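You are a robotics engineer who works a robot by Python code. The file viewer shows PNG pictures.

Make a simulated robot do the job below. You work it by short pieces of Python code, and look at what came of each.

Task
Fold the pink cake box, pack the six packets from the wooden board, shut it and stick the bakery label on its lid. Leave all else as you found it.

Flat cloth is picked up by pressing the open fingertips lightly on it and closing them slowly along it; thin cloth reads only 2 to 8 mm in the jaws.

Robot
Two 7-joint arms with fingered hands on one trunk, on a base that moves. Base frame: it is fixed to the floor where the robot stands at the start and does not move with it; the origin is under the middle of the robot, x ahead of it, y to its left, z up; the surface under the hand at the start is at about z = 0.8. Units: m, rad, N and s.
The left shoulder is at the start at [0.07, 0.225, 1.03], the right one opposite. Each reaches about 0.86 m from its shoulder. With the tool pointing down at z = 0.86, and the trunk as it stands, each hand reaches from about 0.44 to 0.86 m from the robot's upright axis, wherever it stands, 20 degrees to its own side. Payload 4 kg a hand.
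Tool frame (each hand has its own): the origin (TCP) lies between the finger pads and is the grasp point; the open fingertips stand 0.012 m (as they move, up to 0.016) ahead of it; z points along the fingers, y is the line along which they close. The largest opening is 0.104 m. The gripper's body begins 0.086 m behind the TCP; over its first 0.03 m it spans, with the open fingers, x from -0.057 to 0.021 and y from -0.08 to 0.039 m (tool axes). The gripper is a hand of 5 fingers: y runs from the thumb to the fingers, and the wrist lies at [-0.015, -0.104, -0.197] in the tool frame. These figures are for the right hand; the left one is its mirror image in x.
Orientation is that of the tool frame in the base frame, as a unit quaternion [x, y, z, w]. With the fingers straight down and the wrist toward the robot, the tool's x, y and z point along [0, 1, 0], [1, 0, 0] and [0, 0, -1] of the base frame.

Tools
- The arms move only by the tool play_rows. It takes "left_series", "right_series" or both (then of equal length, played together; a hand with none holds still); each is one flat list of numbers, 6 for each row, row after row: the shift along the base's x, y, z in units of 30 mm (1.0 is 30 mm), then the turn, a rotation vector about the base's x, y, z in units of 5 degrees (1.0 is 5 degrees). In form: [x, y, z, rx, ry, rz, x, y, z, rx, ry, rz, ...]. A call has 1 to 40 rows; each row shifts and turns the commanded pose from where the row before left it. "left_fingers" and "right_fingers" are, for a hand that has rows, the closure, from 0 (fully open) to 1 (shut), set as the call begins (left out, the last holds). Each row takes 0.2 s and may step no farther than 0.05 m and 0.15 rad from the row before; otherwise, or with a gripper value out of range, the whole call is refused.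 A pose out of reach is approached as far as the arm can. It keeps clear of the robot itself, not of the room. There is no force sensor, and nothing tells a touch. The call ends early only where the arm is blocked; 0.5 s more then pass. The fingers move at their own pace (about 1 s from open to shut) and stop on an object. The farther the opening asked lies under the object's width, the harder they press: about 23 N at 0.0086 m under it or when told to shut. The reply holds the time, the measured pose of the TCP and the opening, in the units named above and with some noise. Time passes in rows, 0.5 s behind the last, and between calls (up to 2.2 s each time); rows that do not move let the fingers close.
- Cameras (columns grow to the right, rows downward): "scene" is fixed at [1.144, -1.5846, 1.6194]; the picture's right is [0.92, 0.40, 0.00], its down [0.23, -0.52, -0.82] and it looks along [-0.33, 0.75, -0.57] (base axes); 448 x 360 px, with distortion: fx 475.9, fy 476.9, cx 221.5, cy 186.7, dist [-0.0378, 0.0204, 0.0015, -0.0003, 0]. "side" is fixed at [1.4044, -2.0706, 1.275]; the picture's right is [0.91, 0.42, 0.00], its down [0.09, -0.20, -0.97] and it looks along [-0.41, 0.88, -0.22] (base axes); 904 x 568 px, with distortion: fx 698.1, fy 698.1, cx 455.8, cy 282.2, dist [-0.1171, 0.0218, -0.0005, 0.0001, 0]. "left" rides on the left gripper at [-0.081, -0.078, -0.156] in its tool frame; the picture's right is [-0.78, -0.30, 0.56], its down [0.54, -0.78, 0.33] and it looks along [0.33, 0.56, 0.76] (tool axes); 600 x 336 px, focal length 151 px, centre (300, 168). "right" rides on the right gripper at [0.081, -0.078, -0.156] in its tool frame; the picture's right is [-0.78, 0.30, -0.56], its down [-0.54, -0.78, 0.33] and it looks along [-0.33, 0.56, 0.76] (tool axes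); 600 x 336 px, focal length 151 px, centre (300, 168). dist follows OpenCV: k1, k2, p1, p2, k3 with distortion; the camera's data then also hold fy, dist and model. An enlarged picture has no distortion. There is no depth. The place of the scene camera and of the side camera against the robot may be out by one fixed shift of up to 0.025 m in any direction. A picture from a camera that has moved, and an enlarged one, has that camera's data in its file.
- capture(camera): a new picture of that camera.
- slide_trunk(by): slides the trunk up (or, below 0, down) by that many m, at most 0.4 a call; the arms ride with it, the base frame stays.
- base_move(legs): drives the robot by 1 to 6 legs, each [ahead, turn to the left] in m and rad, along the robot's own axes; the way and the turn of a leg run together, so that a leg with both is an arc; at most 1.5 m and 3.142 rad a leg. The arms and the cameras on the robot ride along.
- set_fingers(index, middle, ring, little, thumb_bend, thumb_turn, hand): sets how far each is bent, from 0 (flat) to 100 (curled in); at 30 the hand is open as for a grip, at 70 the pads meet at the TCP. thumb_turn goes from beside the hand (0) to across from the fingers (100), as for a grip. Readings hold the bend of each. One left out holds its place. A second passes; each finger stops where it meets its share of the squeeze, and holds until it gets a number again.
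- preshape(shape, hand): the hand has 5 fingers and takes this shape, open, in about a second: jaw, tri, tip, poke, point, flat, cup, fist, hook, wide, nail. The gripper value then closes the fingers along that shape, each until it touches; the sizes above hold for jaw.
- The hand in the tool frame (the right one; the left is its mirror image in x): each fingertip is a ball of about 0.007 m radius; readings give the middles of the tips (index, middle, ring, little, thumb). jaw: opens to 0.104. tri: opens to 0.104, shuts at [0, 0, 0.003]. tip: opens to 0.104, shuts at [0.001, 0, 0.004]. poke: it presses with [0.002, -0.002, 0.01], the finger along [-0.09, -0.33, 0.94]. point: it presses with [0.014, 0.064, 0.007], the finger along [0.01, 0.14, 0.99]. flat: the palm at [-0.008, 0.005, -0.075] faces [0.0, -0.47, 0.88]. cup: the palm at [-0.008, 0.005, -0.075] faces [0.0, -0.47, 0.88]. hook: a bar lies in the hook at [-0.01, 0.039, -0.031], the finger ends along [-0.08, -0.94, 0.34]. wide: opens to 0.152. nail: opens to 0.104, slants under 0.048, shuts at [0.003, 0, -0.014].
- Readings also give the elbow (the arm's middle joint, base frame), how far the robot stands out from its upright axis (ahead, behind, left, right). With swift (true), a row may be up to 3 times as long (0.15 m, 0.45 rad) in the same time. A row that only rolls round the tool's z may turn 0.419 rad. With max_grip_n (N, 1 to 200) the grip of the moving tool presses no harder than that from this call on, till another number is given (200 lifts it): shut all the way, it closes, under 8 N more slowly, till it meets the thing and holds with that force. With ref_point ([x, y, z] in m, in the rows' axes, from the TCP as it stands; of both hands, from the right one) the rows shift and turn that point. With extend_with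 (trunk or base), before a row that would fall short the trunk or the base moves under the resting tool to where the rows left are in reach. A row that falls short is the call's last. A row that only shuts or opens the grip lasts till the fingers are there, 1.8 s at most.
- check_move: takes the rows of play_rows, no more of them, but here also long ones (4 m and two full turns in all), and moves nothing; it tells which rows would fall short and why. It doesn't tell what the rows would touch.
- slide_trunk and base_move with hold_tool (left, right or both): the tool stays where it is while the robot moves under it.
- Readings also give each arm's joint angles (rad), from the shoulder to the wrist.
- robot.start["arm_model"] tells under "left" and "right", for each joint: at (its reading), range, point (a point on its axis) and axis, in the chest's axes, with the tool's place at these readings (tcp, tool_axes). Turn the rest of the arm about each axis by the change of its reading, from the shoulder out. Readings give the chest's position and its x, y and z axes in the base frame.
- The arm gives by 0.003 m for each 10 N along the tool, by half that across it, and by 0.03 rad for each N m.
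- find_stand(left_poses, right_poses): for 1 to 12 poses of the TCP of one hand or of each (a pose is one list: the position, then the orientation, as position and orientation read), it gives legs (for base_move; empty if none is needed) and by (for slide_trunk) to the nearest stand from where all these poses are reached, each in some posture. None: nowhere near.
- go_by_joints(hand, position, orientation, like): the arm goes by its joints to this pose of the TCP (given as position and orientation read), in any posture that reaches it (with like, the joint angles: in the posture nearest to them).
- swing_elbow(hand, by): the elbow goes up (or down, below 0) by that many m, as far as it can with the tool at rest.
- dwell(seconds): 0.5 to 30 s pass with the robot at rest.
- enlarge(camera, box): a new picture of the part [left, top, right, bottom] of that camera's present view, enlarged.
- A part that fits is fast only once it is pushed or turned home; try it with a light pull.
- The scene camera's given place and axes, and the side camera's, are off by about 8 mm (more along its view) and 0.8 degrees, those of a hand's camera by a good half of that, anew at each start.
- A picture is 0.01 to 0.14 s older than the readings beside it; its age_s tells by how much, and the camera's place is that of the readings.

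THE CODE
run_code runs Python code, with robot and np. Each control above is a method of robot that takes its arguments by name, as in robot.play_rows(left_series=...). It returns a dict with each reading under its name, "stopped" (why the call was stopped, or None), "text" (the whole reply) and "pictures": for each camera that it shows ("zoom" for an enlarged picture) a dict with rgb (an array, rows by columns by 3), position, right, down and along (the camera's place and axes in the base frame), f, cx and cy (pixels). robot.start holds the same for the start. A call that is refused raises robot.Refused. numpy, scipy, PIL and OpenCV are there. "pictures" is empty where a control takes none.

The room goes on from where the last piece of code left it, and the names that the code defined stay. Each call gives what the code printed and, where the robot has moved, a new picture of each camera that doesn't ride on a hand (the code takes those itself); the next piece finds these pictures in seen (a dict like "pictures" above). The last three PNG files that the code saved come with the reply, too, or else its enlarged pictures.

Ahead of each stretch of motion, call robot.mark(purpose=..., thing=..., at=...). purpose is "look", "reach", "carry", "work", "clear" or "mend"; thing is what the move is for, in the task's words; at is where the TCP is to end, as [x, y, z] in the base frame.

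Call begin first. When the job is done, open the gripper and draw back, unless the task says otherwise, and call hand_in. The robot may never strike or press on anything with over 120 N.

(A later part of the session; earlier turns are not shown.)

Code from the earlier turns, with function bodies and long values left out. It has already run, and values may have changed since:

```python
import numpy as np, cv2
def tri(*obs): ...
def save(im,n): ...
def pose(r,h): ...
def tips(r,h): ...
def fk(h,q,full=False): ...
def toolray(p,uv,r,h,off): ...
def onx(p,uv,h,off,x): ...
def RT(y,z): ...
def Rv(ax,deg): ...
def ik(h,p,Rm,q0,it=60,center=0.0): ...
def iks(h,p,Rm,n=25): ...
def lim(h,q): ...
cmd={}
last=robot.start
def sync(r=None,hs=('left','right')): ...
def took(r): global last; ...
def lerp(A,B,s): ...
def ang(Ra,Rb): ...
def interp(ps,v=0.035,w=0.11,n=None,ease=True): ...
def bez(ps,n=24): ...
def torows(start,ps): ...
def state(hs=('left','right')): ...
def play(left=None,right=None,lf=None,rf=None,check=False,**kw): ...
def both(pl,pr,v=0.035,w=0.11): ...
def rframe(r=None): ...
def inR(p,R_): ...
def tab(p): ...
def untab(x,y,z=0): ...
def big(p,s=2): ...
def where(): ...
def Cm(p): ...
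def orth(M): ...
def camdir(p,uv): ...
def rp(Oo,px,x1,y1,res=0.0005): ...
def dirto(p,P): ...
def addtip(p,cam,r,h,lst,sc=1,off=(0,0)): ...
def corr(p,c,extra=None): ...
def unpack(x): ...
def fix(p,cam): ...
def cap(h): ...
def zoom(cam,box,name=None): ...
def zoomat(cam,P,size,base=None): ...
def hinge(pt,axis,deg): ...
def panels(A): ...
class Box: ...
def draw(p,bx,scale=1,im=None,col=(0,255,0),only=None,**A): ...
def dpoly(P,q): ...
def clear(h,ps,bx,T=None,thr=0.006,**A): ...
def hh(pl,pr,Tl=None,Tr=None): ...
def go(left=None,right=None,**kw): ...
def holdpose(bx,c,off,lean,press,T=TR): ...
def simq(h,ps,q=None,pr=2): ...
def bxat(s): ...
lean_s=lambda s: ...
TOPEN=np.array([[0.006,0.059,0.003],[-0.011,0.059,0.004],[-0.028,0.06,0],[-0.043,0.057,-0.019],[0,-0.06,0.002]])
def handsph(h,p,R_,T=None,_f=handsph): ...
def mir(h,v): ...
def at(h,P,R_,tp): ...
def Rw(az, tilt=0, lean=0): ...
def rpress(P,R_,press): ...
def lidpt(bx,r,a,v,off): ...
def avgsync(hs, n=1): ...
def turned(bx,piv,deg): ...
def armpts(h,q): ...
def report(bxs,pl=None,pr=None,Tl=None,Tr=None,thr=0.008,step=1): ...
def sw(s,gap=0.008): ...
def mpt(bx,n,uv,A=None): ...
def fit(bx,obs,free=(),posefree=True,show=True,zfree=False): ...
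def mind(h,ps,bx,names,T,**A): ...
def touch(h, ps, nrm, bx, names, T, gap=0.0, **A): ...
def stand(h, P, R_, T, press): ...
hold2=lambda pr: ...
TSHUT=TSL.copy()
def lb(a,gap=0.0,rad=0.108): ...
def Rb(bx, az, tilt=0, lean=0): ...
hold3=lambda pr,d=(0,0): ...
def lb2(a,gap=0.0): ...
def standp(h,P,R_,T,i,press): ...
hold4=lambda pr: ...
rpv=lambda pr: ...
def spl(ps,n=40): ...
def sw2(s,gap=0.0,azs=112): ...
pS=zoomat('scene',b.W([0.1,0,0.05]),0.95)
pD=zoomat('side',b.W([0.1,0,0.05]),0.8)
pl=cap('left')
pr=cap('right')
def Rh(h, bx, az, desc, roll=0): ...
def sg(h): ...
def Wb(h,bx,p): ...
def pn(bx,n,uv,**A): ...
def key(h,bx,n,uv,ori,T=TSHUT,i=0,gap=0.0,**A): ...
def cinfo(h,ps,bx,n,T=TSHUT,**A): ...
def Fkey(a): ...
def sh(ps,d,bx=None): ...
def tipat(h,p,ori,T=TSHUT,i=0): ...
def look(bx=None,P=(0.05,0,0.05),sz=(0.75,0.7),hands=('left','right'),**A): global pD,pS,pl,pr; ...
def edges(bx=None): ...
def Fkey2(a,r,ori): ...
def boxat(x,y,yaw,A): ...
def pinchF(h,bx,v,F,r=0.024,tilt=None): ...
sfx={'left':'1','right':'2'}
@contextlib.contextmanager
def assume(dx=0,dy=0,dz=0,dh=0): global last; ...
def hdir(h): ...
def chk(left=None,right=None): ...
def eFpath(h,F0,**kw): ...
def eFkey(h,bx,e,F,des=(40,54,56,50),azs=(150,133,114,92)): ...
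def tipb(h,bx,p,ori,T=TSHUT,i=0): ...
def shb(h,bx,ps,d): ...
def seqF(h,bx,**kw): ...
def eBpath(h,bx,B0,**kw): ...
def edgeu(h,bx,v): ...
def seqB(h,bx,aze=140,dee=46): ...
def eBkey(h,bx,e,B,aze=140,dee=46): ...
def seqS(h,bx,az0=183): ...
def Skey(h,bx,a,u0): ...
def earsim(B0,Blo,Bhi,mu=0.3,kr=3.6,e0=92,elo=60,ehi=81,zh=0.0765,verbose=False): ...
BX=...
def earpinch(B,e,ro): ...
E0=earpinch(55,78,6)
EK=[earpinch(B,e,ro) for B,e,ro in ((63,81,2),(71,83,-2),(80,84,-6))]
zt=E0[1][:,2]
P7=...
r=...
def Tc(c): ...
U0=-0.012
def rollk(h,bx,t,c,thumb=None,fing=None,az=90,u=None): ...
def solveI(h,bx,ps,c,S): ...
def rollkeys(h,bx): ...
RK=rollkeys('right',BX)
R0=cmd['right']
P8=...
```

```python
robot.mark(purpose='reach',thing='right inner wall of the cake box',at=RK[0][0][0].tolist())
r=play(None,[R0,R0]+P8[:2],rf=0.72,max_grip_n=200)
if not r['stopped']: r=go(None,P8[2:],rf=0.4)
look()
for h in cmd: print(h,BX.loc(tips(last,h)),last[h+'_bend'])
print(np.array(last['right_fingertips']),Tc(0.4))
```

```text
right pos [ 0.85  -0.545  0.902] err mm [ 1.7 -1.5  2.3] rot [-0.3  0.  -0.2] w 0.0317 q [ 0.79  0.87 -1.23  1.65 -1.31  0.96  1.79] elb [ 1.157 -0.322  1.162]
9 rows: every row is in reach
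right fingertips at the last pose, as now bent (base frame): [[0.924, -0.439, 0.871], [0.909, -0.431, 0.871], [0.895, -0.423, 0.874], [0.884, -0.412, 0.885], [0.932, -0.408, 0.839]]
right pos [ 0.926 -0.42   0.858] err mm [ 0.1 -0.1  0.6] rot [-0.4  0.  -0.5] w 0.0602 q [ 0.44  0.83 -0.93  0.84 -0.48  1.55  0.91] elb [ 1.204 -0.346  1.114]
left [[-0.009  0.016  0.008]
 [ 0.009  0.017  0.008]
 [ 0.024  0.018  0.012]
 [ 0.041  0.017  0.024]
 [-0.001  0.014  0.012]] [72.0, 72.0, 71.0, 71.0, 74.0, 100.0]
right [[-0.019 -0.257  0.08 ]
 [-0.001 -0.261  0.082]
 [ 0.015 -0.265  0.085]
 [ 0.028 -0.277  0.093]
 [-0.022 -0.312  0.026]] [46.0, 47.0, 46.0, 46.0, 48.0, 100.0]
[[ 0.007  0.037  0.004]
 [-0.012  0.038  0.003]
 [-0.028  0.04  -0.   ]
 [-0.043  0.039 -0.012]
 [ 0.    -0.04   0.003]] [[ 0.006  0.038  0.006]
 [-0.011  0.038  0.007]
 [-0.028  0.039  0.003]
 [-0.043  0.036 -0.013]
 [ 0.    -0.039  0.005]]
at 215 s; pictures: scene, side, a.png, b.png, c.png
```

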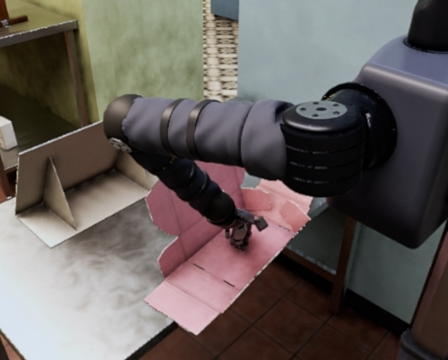

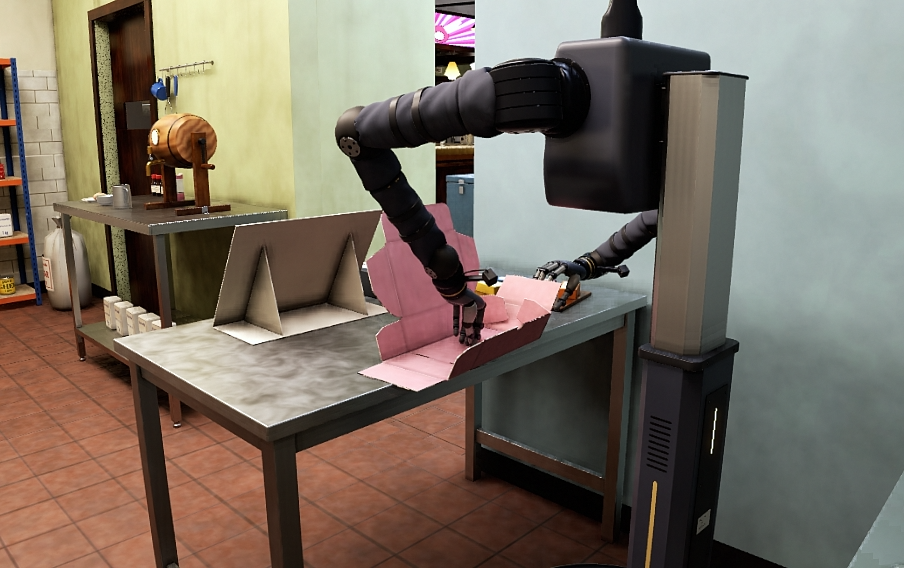

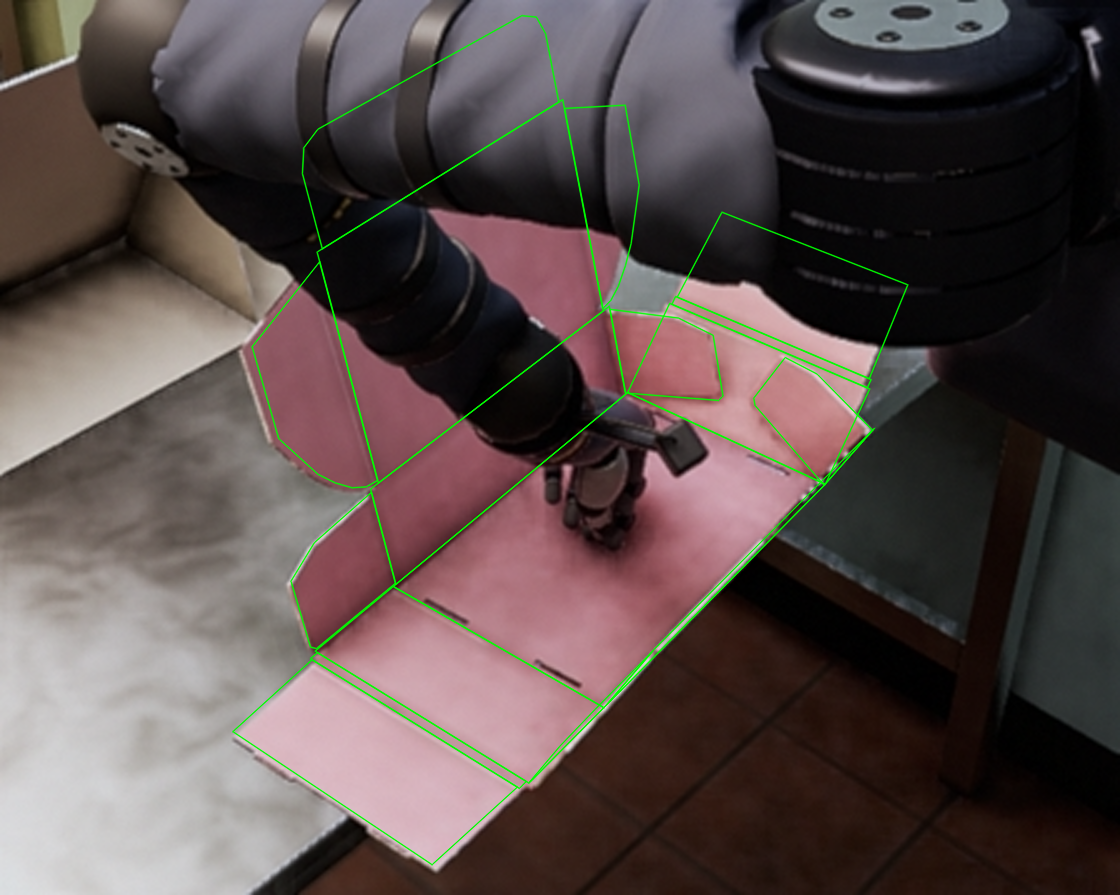

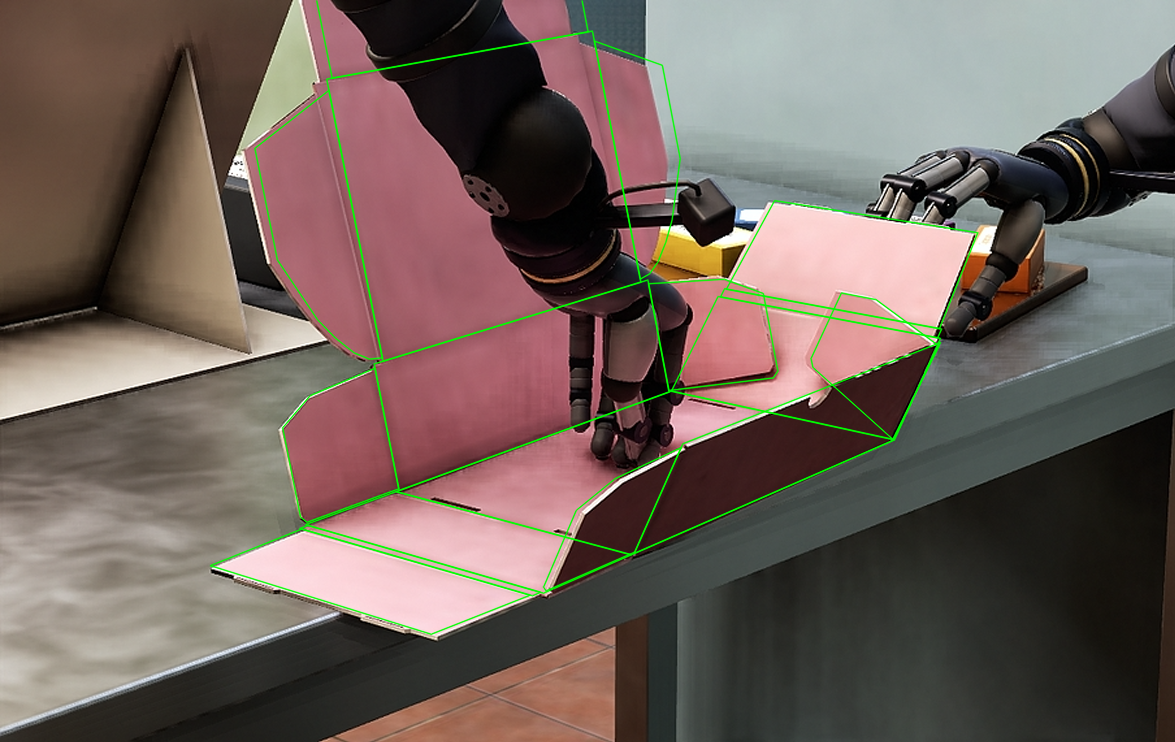

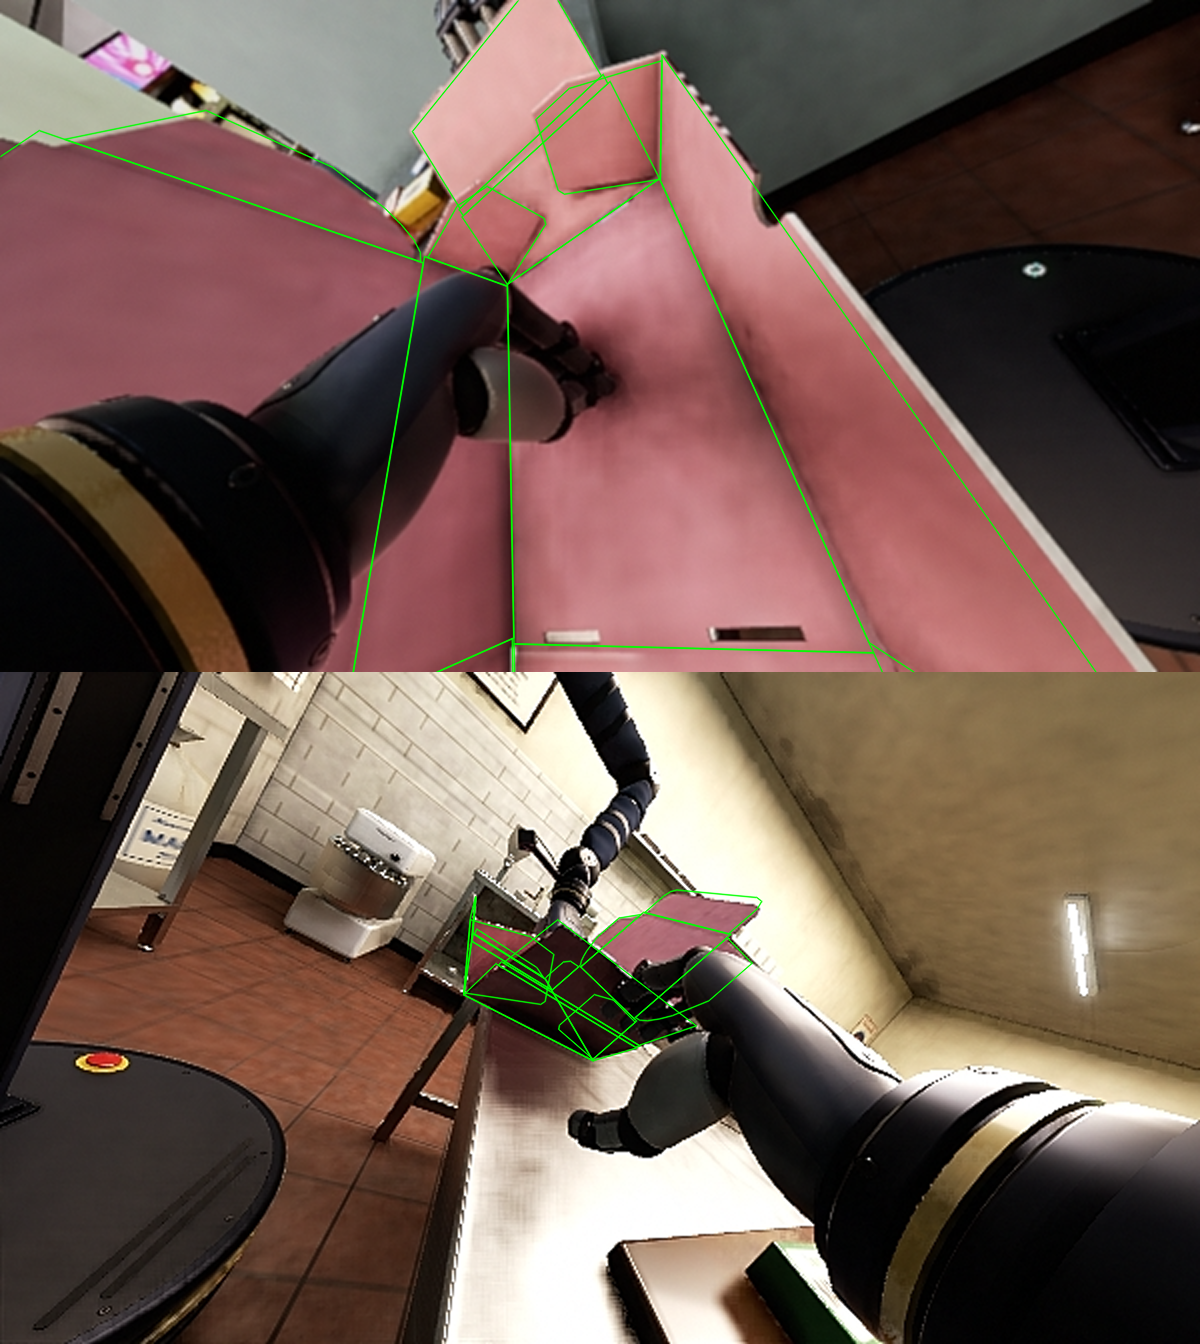

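```python
obs=[(pS,2.5,(233,738),'I1',(.078,.285)),(pS,2.5,(438,870),'I1',(-.078,.285)),(pS,2.5,(240,353),'W1',(.294,.188)),(pS,2.5,(288,585),'eB1',(.1405,.209)),(pS,2.5,(446,611),'base',(.0446,.1266)),(pS,2.5,(557,673),'base',(-.0446,.1266)),(pS,2.5,(769,464),'base',(-.0446,-.1266)),
(pD,1.3,(211,571),'I1',(.078,.285)),(pD,1.3,(439,638),'I1',(-.078,.285)),(pD,1.3,(244,152),'W1',(.294,.188)),(pD,1.3,(279,430),'eB1',(.1405,.209)),(pD,1.3,(684,447),'F',(-.1595,.13)),(pD,1.3,(938,343),'F',(-.1595,-.13)),(pD,1.3,(712,403),'base',(.0446,-.1266)),(pD,1.3,(456,504),'base',(.0446,.1266)),(pD,1.3,(768,201),'I2',(.078,-.285)),
(pl,2,(573,636),'base',(.0446,.1266)),(pl,2,(757,634),'base',(-.0446,.1266))]
BX=fit(BX,obs,free=('B','L','F','S2'))
RK=rollkeys('right',BX)
P9=interp(spl([cmd['right']]+[k for k,_,_ in RK[1:4]]),0.016,0.08)
robot.mark(purpose='work',thing='roll the right inner wall of the cake box over',at=P9[-1][0].tolist())
r=go(None,P9)
look(S2=85,P2=30,I2=30,eF2=98,eB2=95)
for h in cmd: print(h,BX.loc(tips(last,h)),last[h+'_bend'])
```

```text
box [ 1.023 -0.382] yaw -173.8 {'B': 73.2, 'L': 0.8, 'F': 64.7, 'S2': 46.1} res [0.9 0.3 1.8 0.5 0.9 1.1 1.1 1.1 1.1 0.3 0.3 1.7 0.5 0.9 0.6 0.1 0.5 2.5]
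12 rows: every row is in reach
right fingertips at the last pose, as now bent (base frame): [[0.882, -0.596, 0.916], [0.866, -0.592, 0.916], [0.85, -0.586, 0.918], [0.837, -0.573, 0.925], [0.886, -0.557, 0.849]]
right pos [ 0.881 -0.572  0.884] err mm [-0.1  1.3  0.4] rot [-0.3 -0.4 -0.2] w 0.0627 q [ 0.45  0.62 -0.97  0.97 -0.47  1.53  0.97] elb [ 1.164 -0.389  1.078]
left [[-0.008  0.014  0.008]
 [ 0.01   0.014  0.008]
 [ 0.025  0.015  0.012]
 [ 0.042  0.014  0.024]
 [ 0.     0.012  0.012]] [72.0, 72.0, 71.0, 71.0, 74.0, 100.0]
right [[-0.018 -0.108  0.113]
 [-0.001 -0.109  0.114]
 [ 0.017 -0.111  0.116]
 [ 0.032 -0.122  0.122]
 [-0.012 -0.148  0.047]] [46.0, 46.0, 46.0, 46.0, 47.0, 100.0]
at 217 s; pictures: scene, side, a.png, b.png, c.png
```

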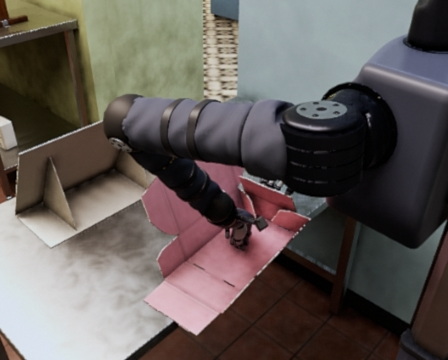

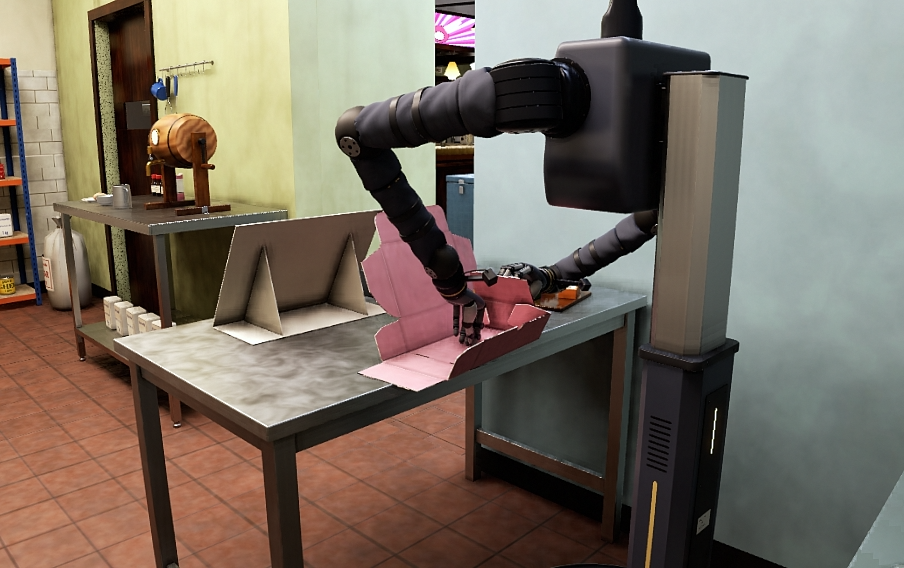

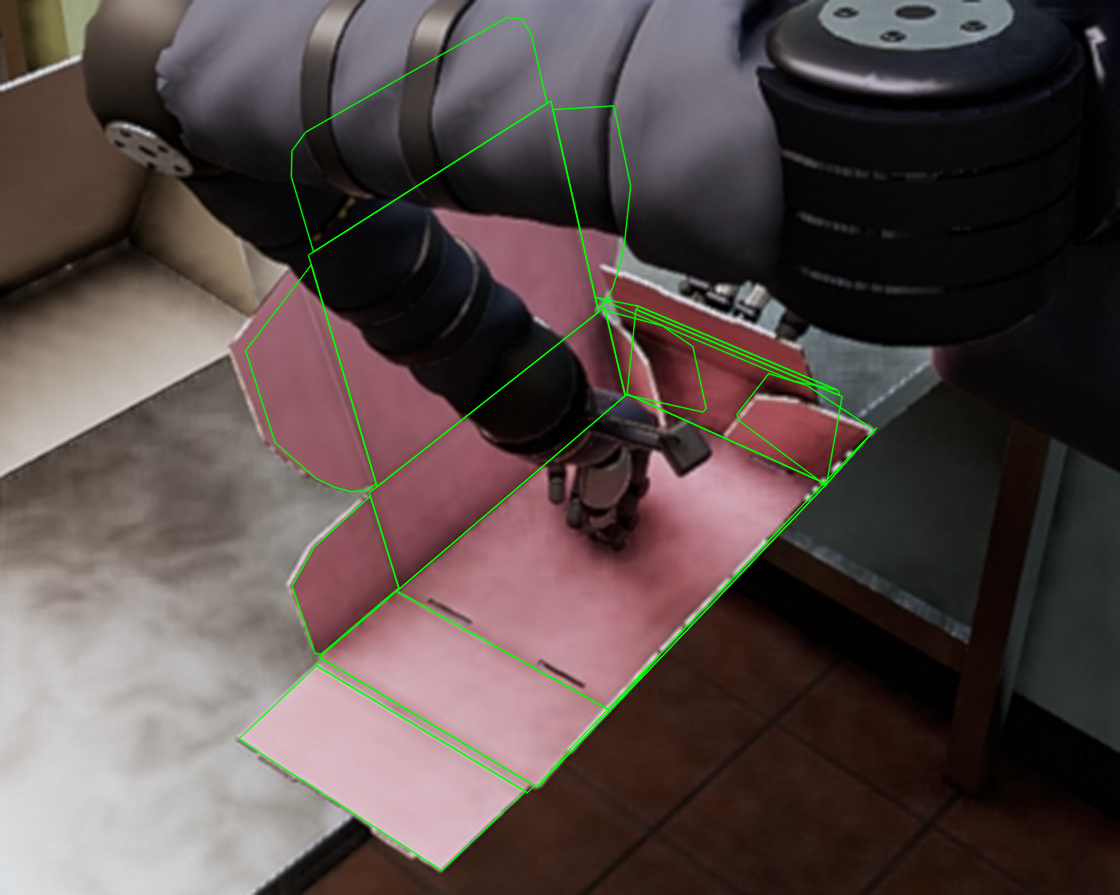

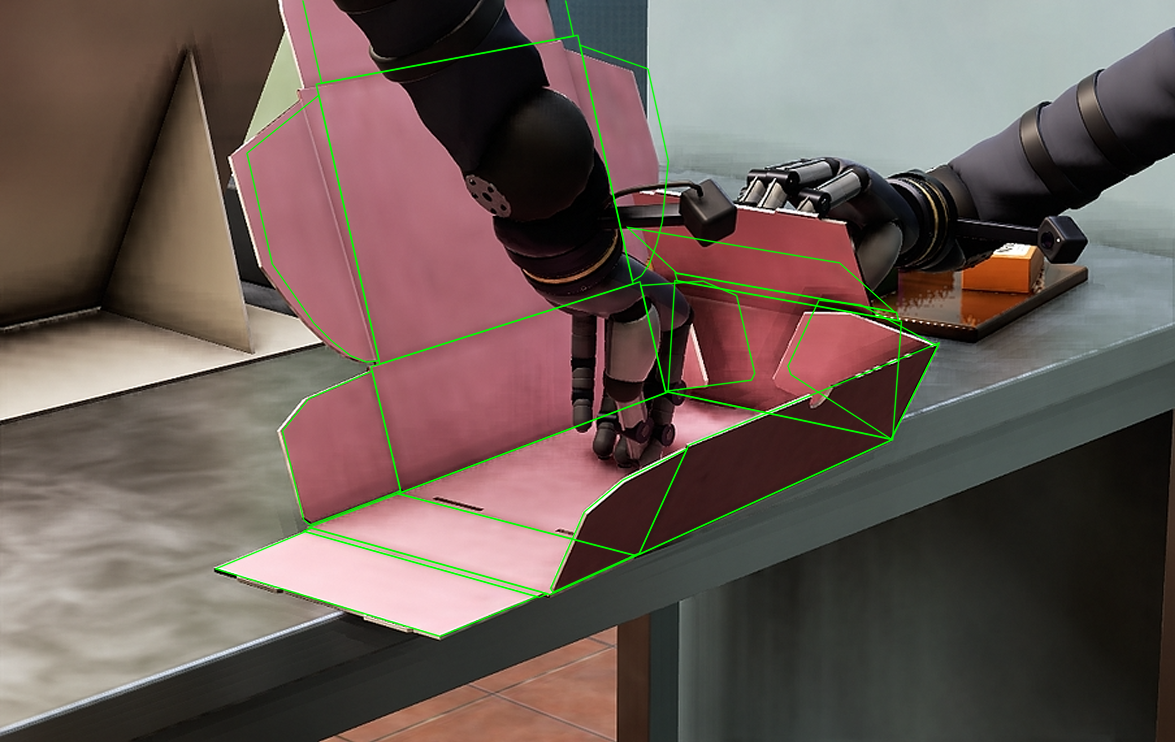

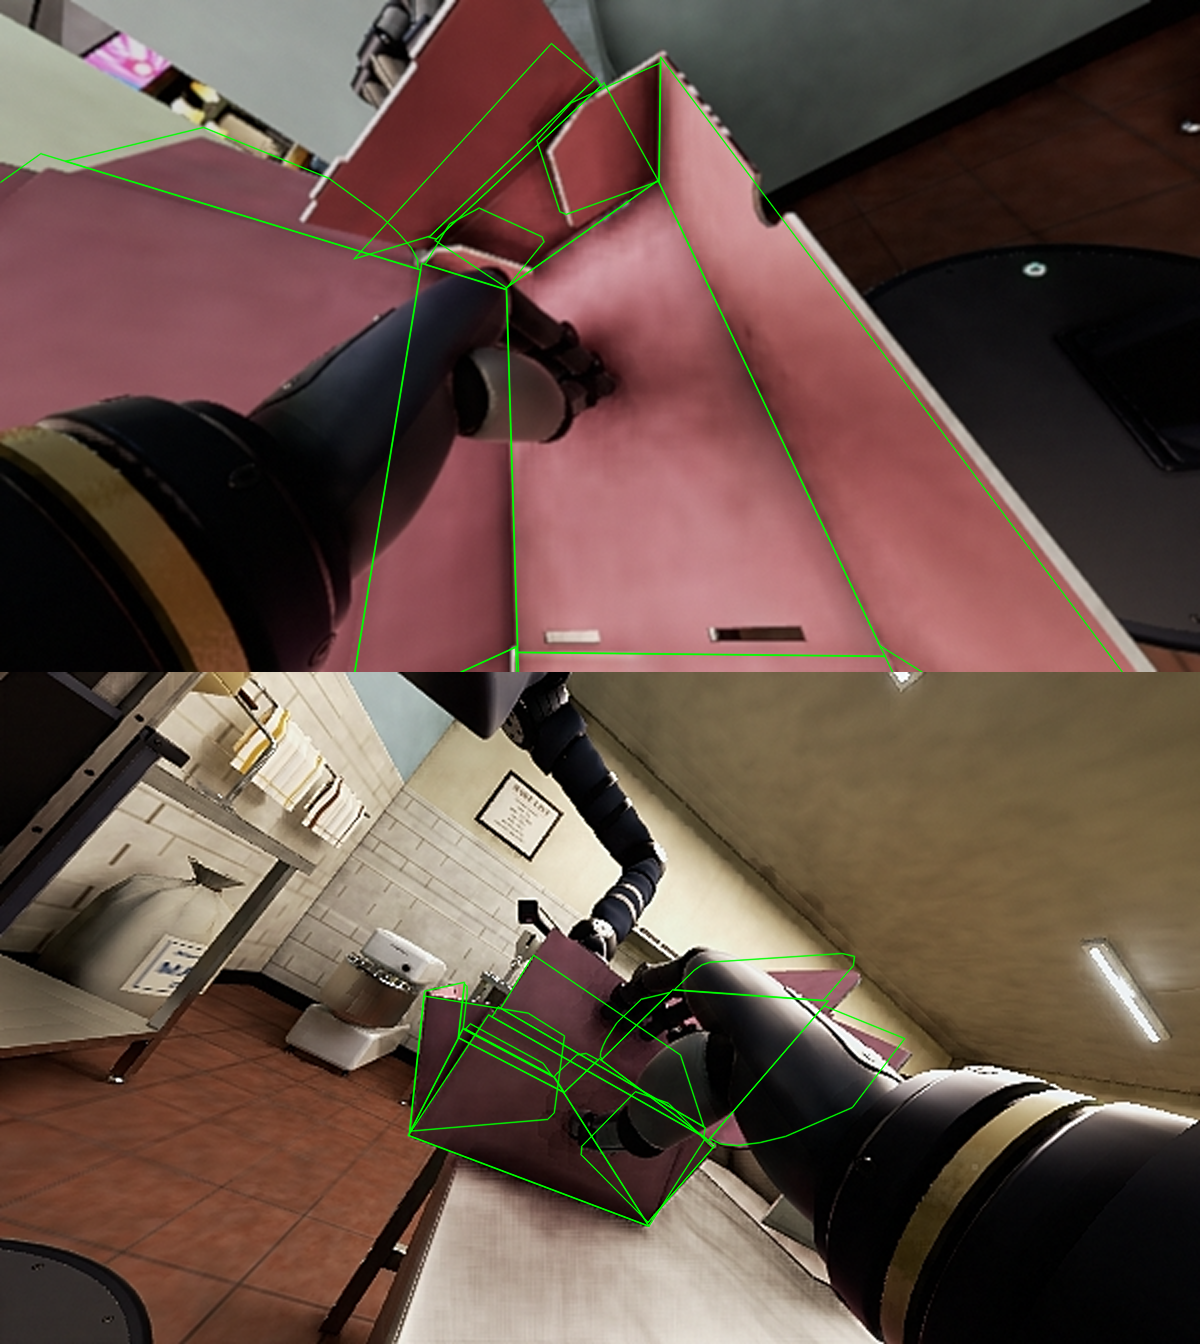

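```python
b=Box(BX.o,BX.yaw,{**BX.A,'S2':102,'P2':6,'I2':6,'eF2':112,'eB2':122,'B':70})
obs=[(pD,1.3,(847,222),'I2',(-.078,-.285)),(pD,1.3,(872,306),'S2',(-.085,-.2065)),(pS,2.5,(601,267),'I2',(.078,-.285)),(pS,2.5,(804,346),'I2',(-.078,-.285)),(pl,2,(301,218),'I2',(.078,-.285)),(pr,2,(551,257),'I2',(-.078,-.285)),
(pS,2.5,(757,397),'eF2',(-.153,-.184)),(pS,2.5,(724,437),'eF2',(-.1405,-.209)),(pS,2.5,(665,425),'eB2',(.090,-.209)),(pD,1.3,(227,158),'W1',(.294,.188)),(pD,1.3,(938,343),'F',(-.1595,-.13))]
b=fit(b,obs,free=('S2','P2','I2','eF2','eB2','B','F'),posefree=False)
print(clear('right',cmd['right'],b,None,0.01))
save(draw(pS,b,2.5),'a'); save(draw(pD,b,1.3),'b'); save(np.vstack([draw(pl,b,2),draw(pr,b,2)]),'c')
```

```text
box [ 1.023 -0.382] yaw -173.8 {'S2': 104.0, 'P2': -19.4, 'I2': 29.8, 'eF2': 134.1, 'eB2': 121.4, 'B': 69.0, 'F': 85.4} res [ 0.1 16.3  2.6  0.9  4.1  1.3 12.7  5.2  1.3  0.6 24.4]
{'I2:f1tip': 0, 'I2:f2tip': 3, 'I2:f0tip': -2}
at 217 s; pictures: a.png, b.png, c.png
```

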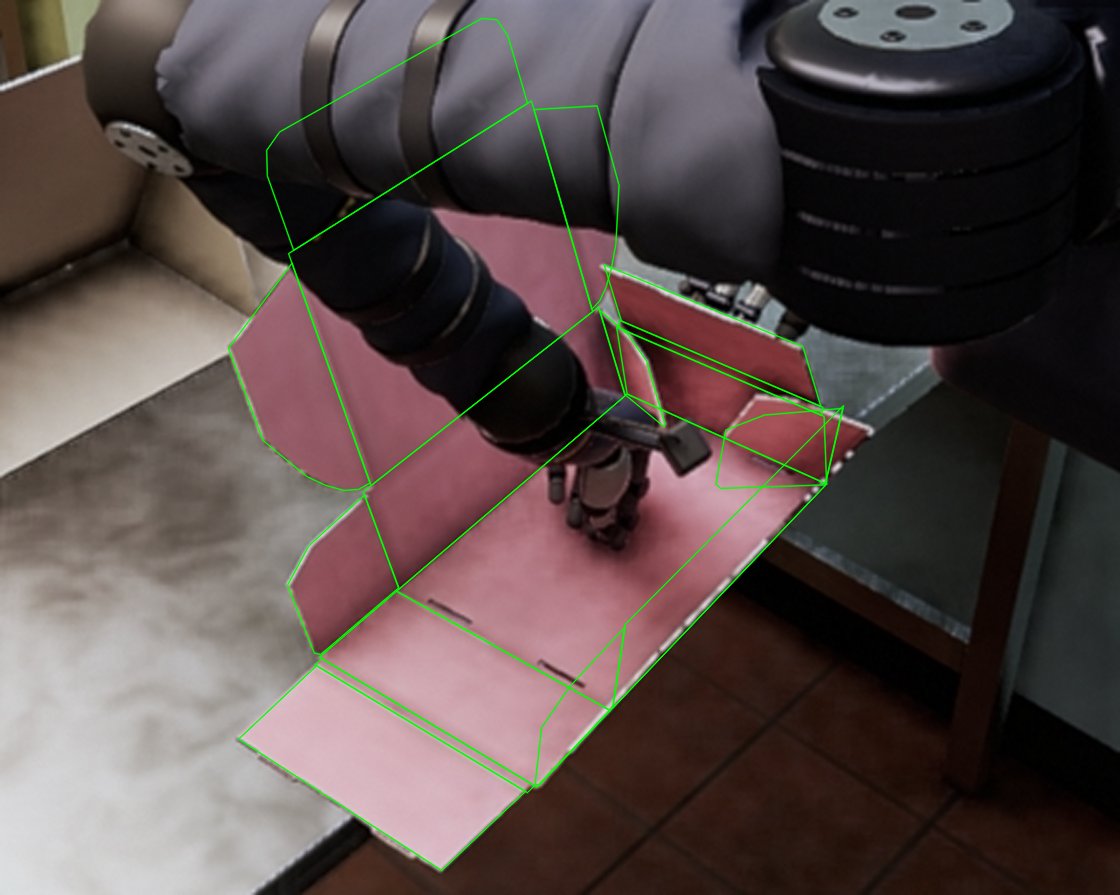

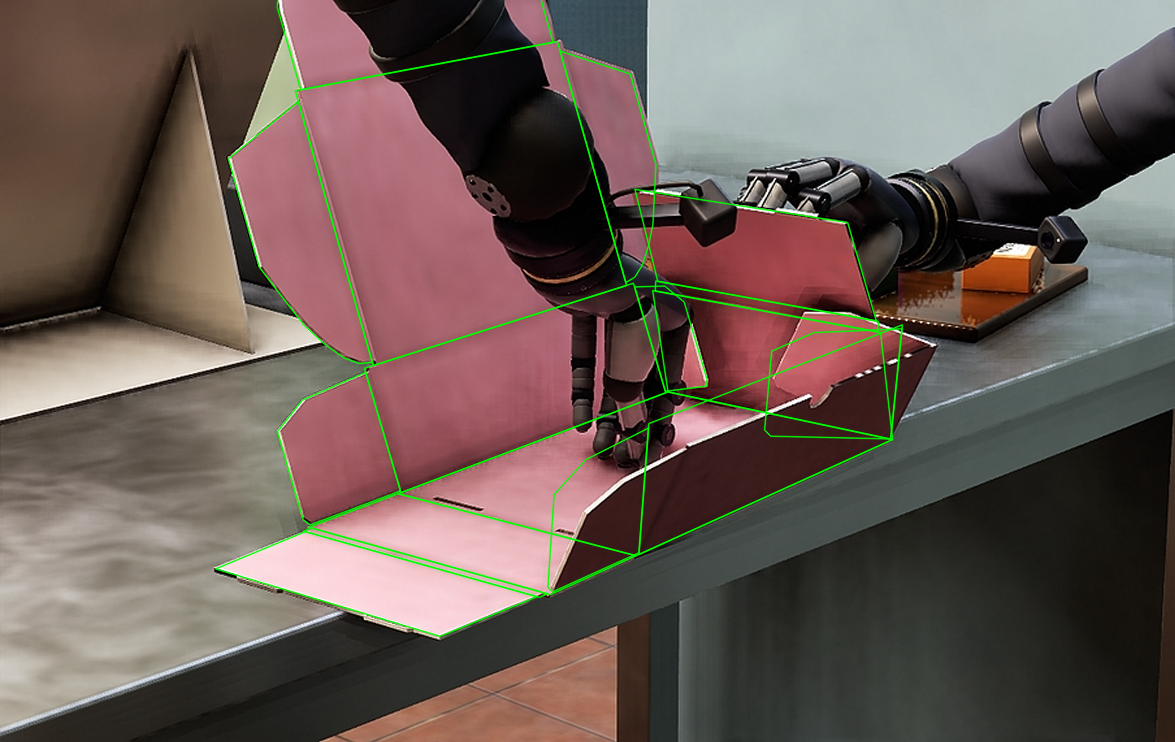

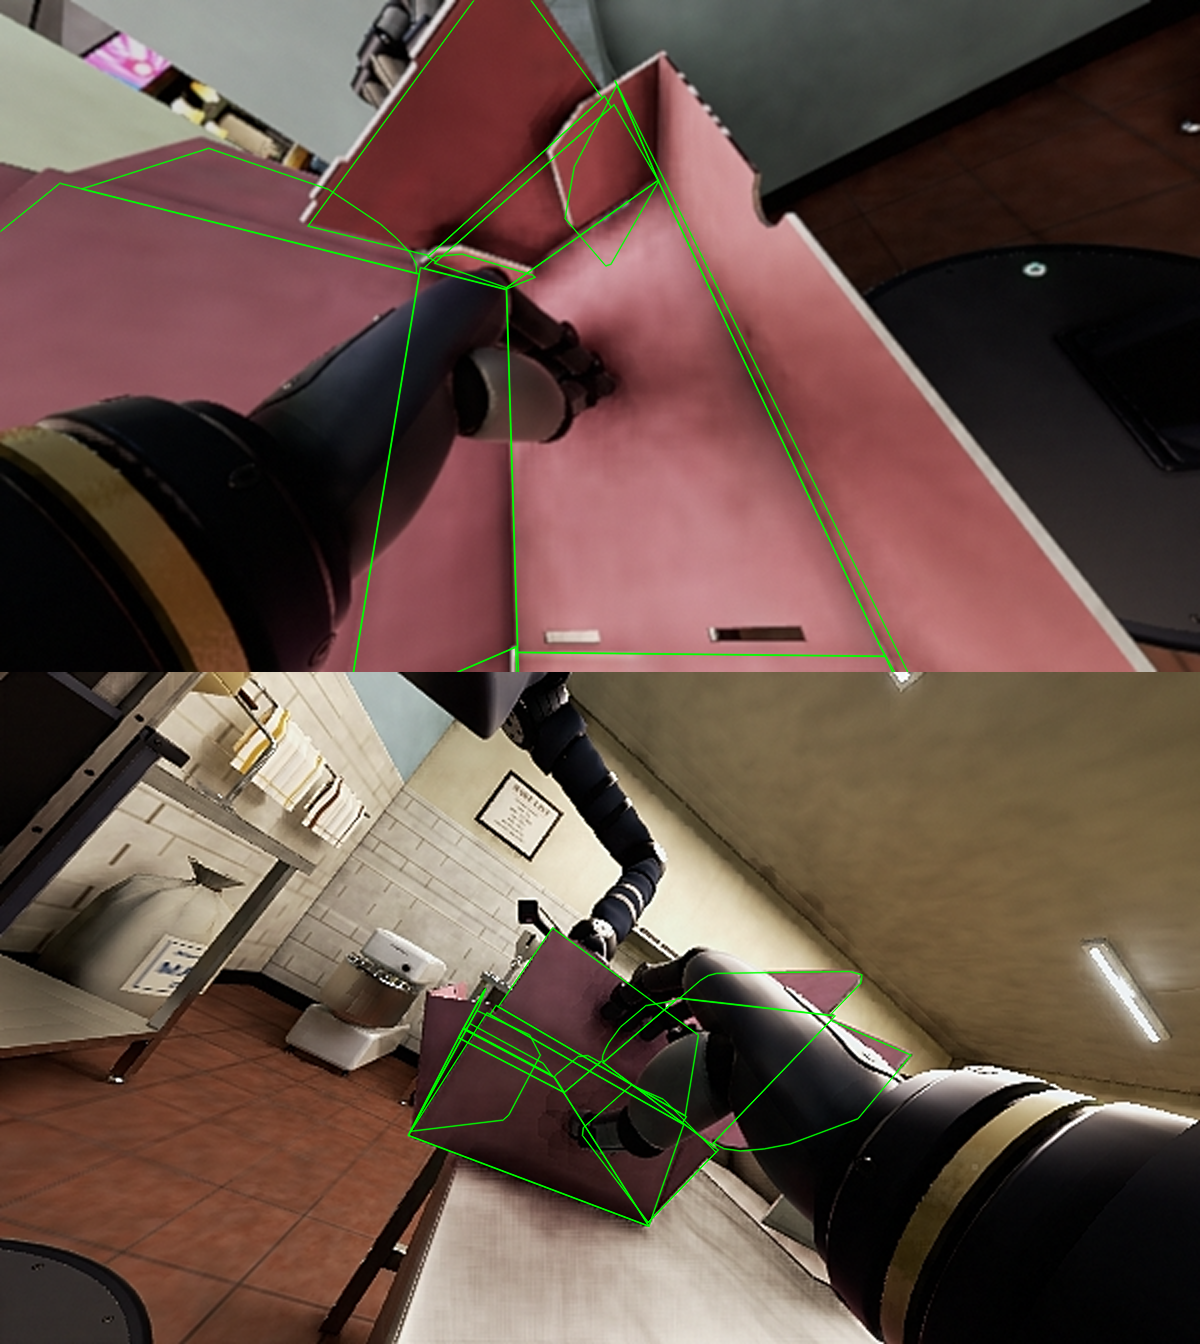

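```python
def Ikey(h,bx,S,ph,t,c,l=0.064):
    k=sfx[h]; A={'S'+k:S,'P'+k:ph/2,'I'+k:ph/2}
    return key(h,bx,'I'+k,(U0+0.011,0.213+l),(90,62.2-t,0),T=Tc(c),i=1,**A),A
def show(h,bx,k,c,A):
    T=Tc(c); s=sg(h); f=bx.loc(k[0]+k[1]@mir(h,T[1])); th=bx.loc(k[0]+k[1]@mir(h,T[4])); oth='left' if h=='right' else 'right'
    print('fing',round(0.1325-s*f[1],3),f[2].round(3),'th',round(0.1325-s*th[1],3),th[2].round(3),cinfo(h,k,bx,'I'+sfx[h],T,**A),{a:b for a,b in clear(h,k,bx,T,0.012,**A).items() if a[:2] in('S'+sfx[h],'P'+sfx[h],'ta')},hh(cmd['left'],k,None,T) if h=='right' else hh(k,cmd['right'],T,None))
KS=[Ikey('right',BX,S,ph,t,0.25,l) for S,ph,t,l in ((93,12,60,0.063),(91,28,57,0.064),(89,45,51,0.063),(88,62,43,0.062))]
for k,A in KS: show('right',BX,k,0.25,A)
pa=interp([cmd['right'],KS[0][0]],0.012,0.08); pb=interp(spl([k for k,_ in KS]),0.012,0.08)
robot.mark(purpose='work',thing='roll the right inner wall of the cake box over',at=pb[-1][0].tolist())
r=go(None,pa+pb,rf=0.25)
look(S2=88,P2=31,I2=31,eF2=98,eB2=95,B=69)
for h in cmd: print(h,BX.loc(tips(last,h)),last[h+'_bend'])
```

```text
fing 0.013 0.143 th -0.035 0.064 f1tip at [-0.001 -0.276] off-normal 0 {} (100, 'f1', 'f1tip')
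fing 0.027 0.14 th -0.025 0.064 f1tip at [-0.001 -0.277] off-normal 0 {} (87, 'f1', 'f1tip')
fing 0.039 0.131 th -0.021 0.06 f1tip at [-0.001 -0.276] off-normal 0 {'S2:thtip': 12} (72, 'f1', 'f1tip')
fing 0.05 0.118 th -0.019 0.056 f1tip at [-0.001 -0.275] off-normal 0 {'S2:thtip': 9} (56, 'f1', 'f1tip')
10 rows: every row is in reach
right fingertips at the last pose, as now bent (base frame): [[0.878, -0.614, 0.916], [0.862, -0.61, 0.916], [0.845, -0.604, 0.919], [0.833, -0.593, 0.929], [0.886, -0.556, 0.864]]
right pos [ 0.88  -0.581  0.893] err mm [0.7 1.3 0.6] rot [-0.4 -0.1 -0.5] w 0.076 q [ 0.49  0.79 -1.04  1.35 -0.64  1.17  1.16] elb [ 1.188 -0.352  1.108]
left [[-0.008  0.014  0.008]
 [ 0.01   0.014  0.008]
 [ 0.025  0.015  0.012]
 [ 0.042  0.014  0.024]
 [ 0.     0.012  0.012]] [72.0, 72.0, 71.0, 71.0, 74.0, 100.0]
right [[-0.018 -0.086  0.12 ]
 [-0.    -0.086  0.12 ]
 [ 0.016 -0.087  0.123]
 [ 0.029 -0.099  0.132]
 [-0.012 -0.154  0.057]] [41.0, 40.0, 40.0, 42.0, 41.0, 99.0]
at 220 s; pictures: scene, side, a.png, b.png, c.png
```

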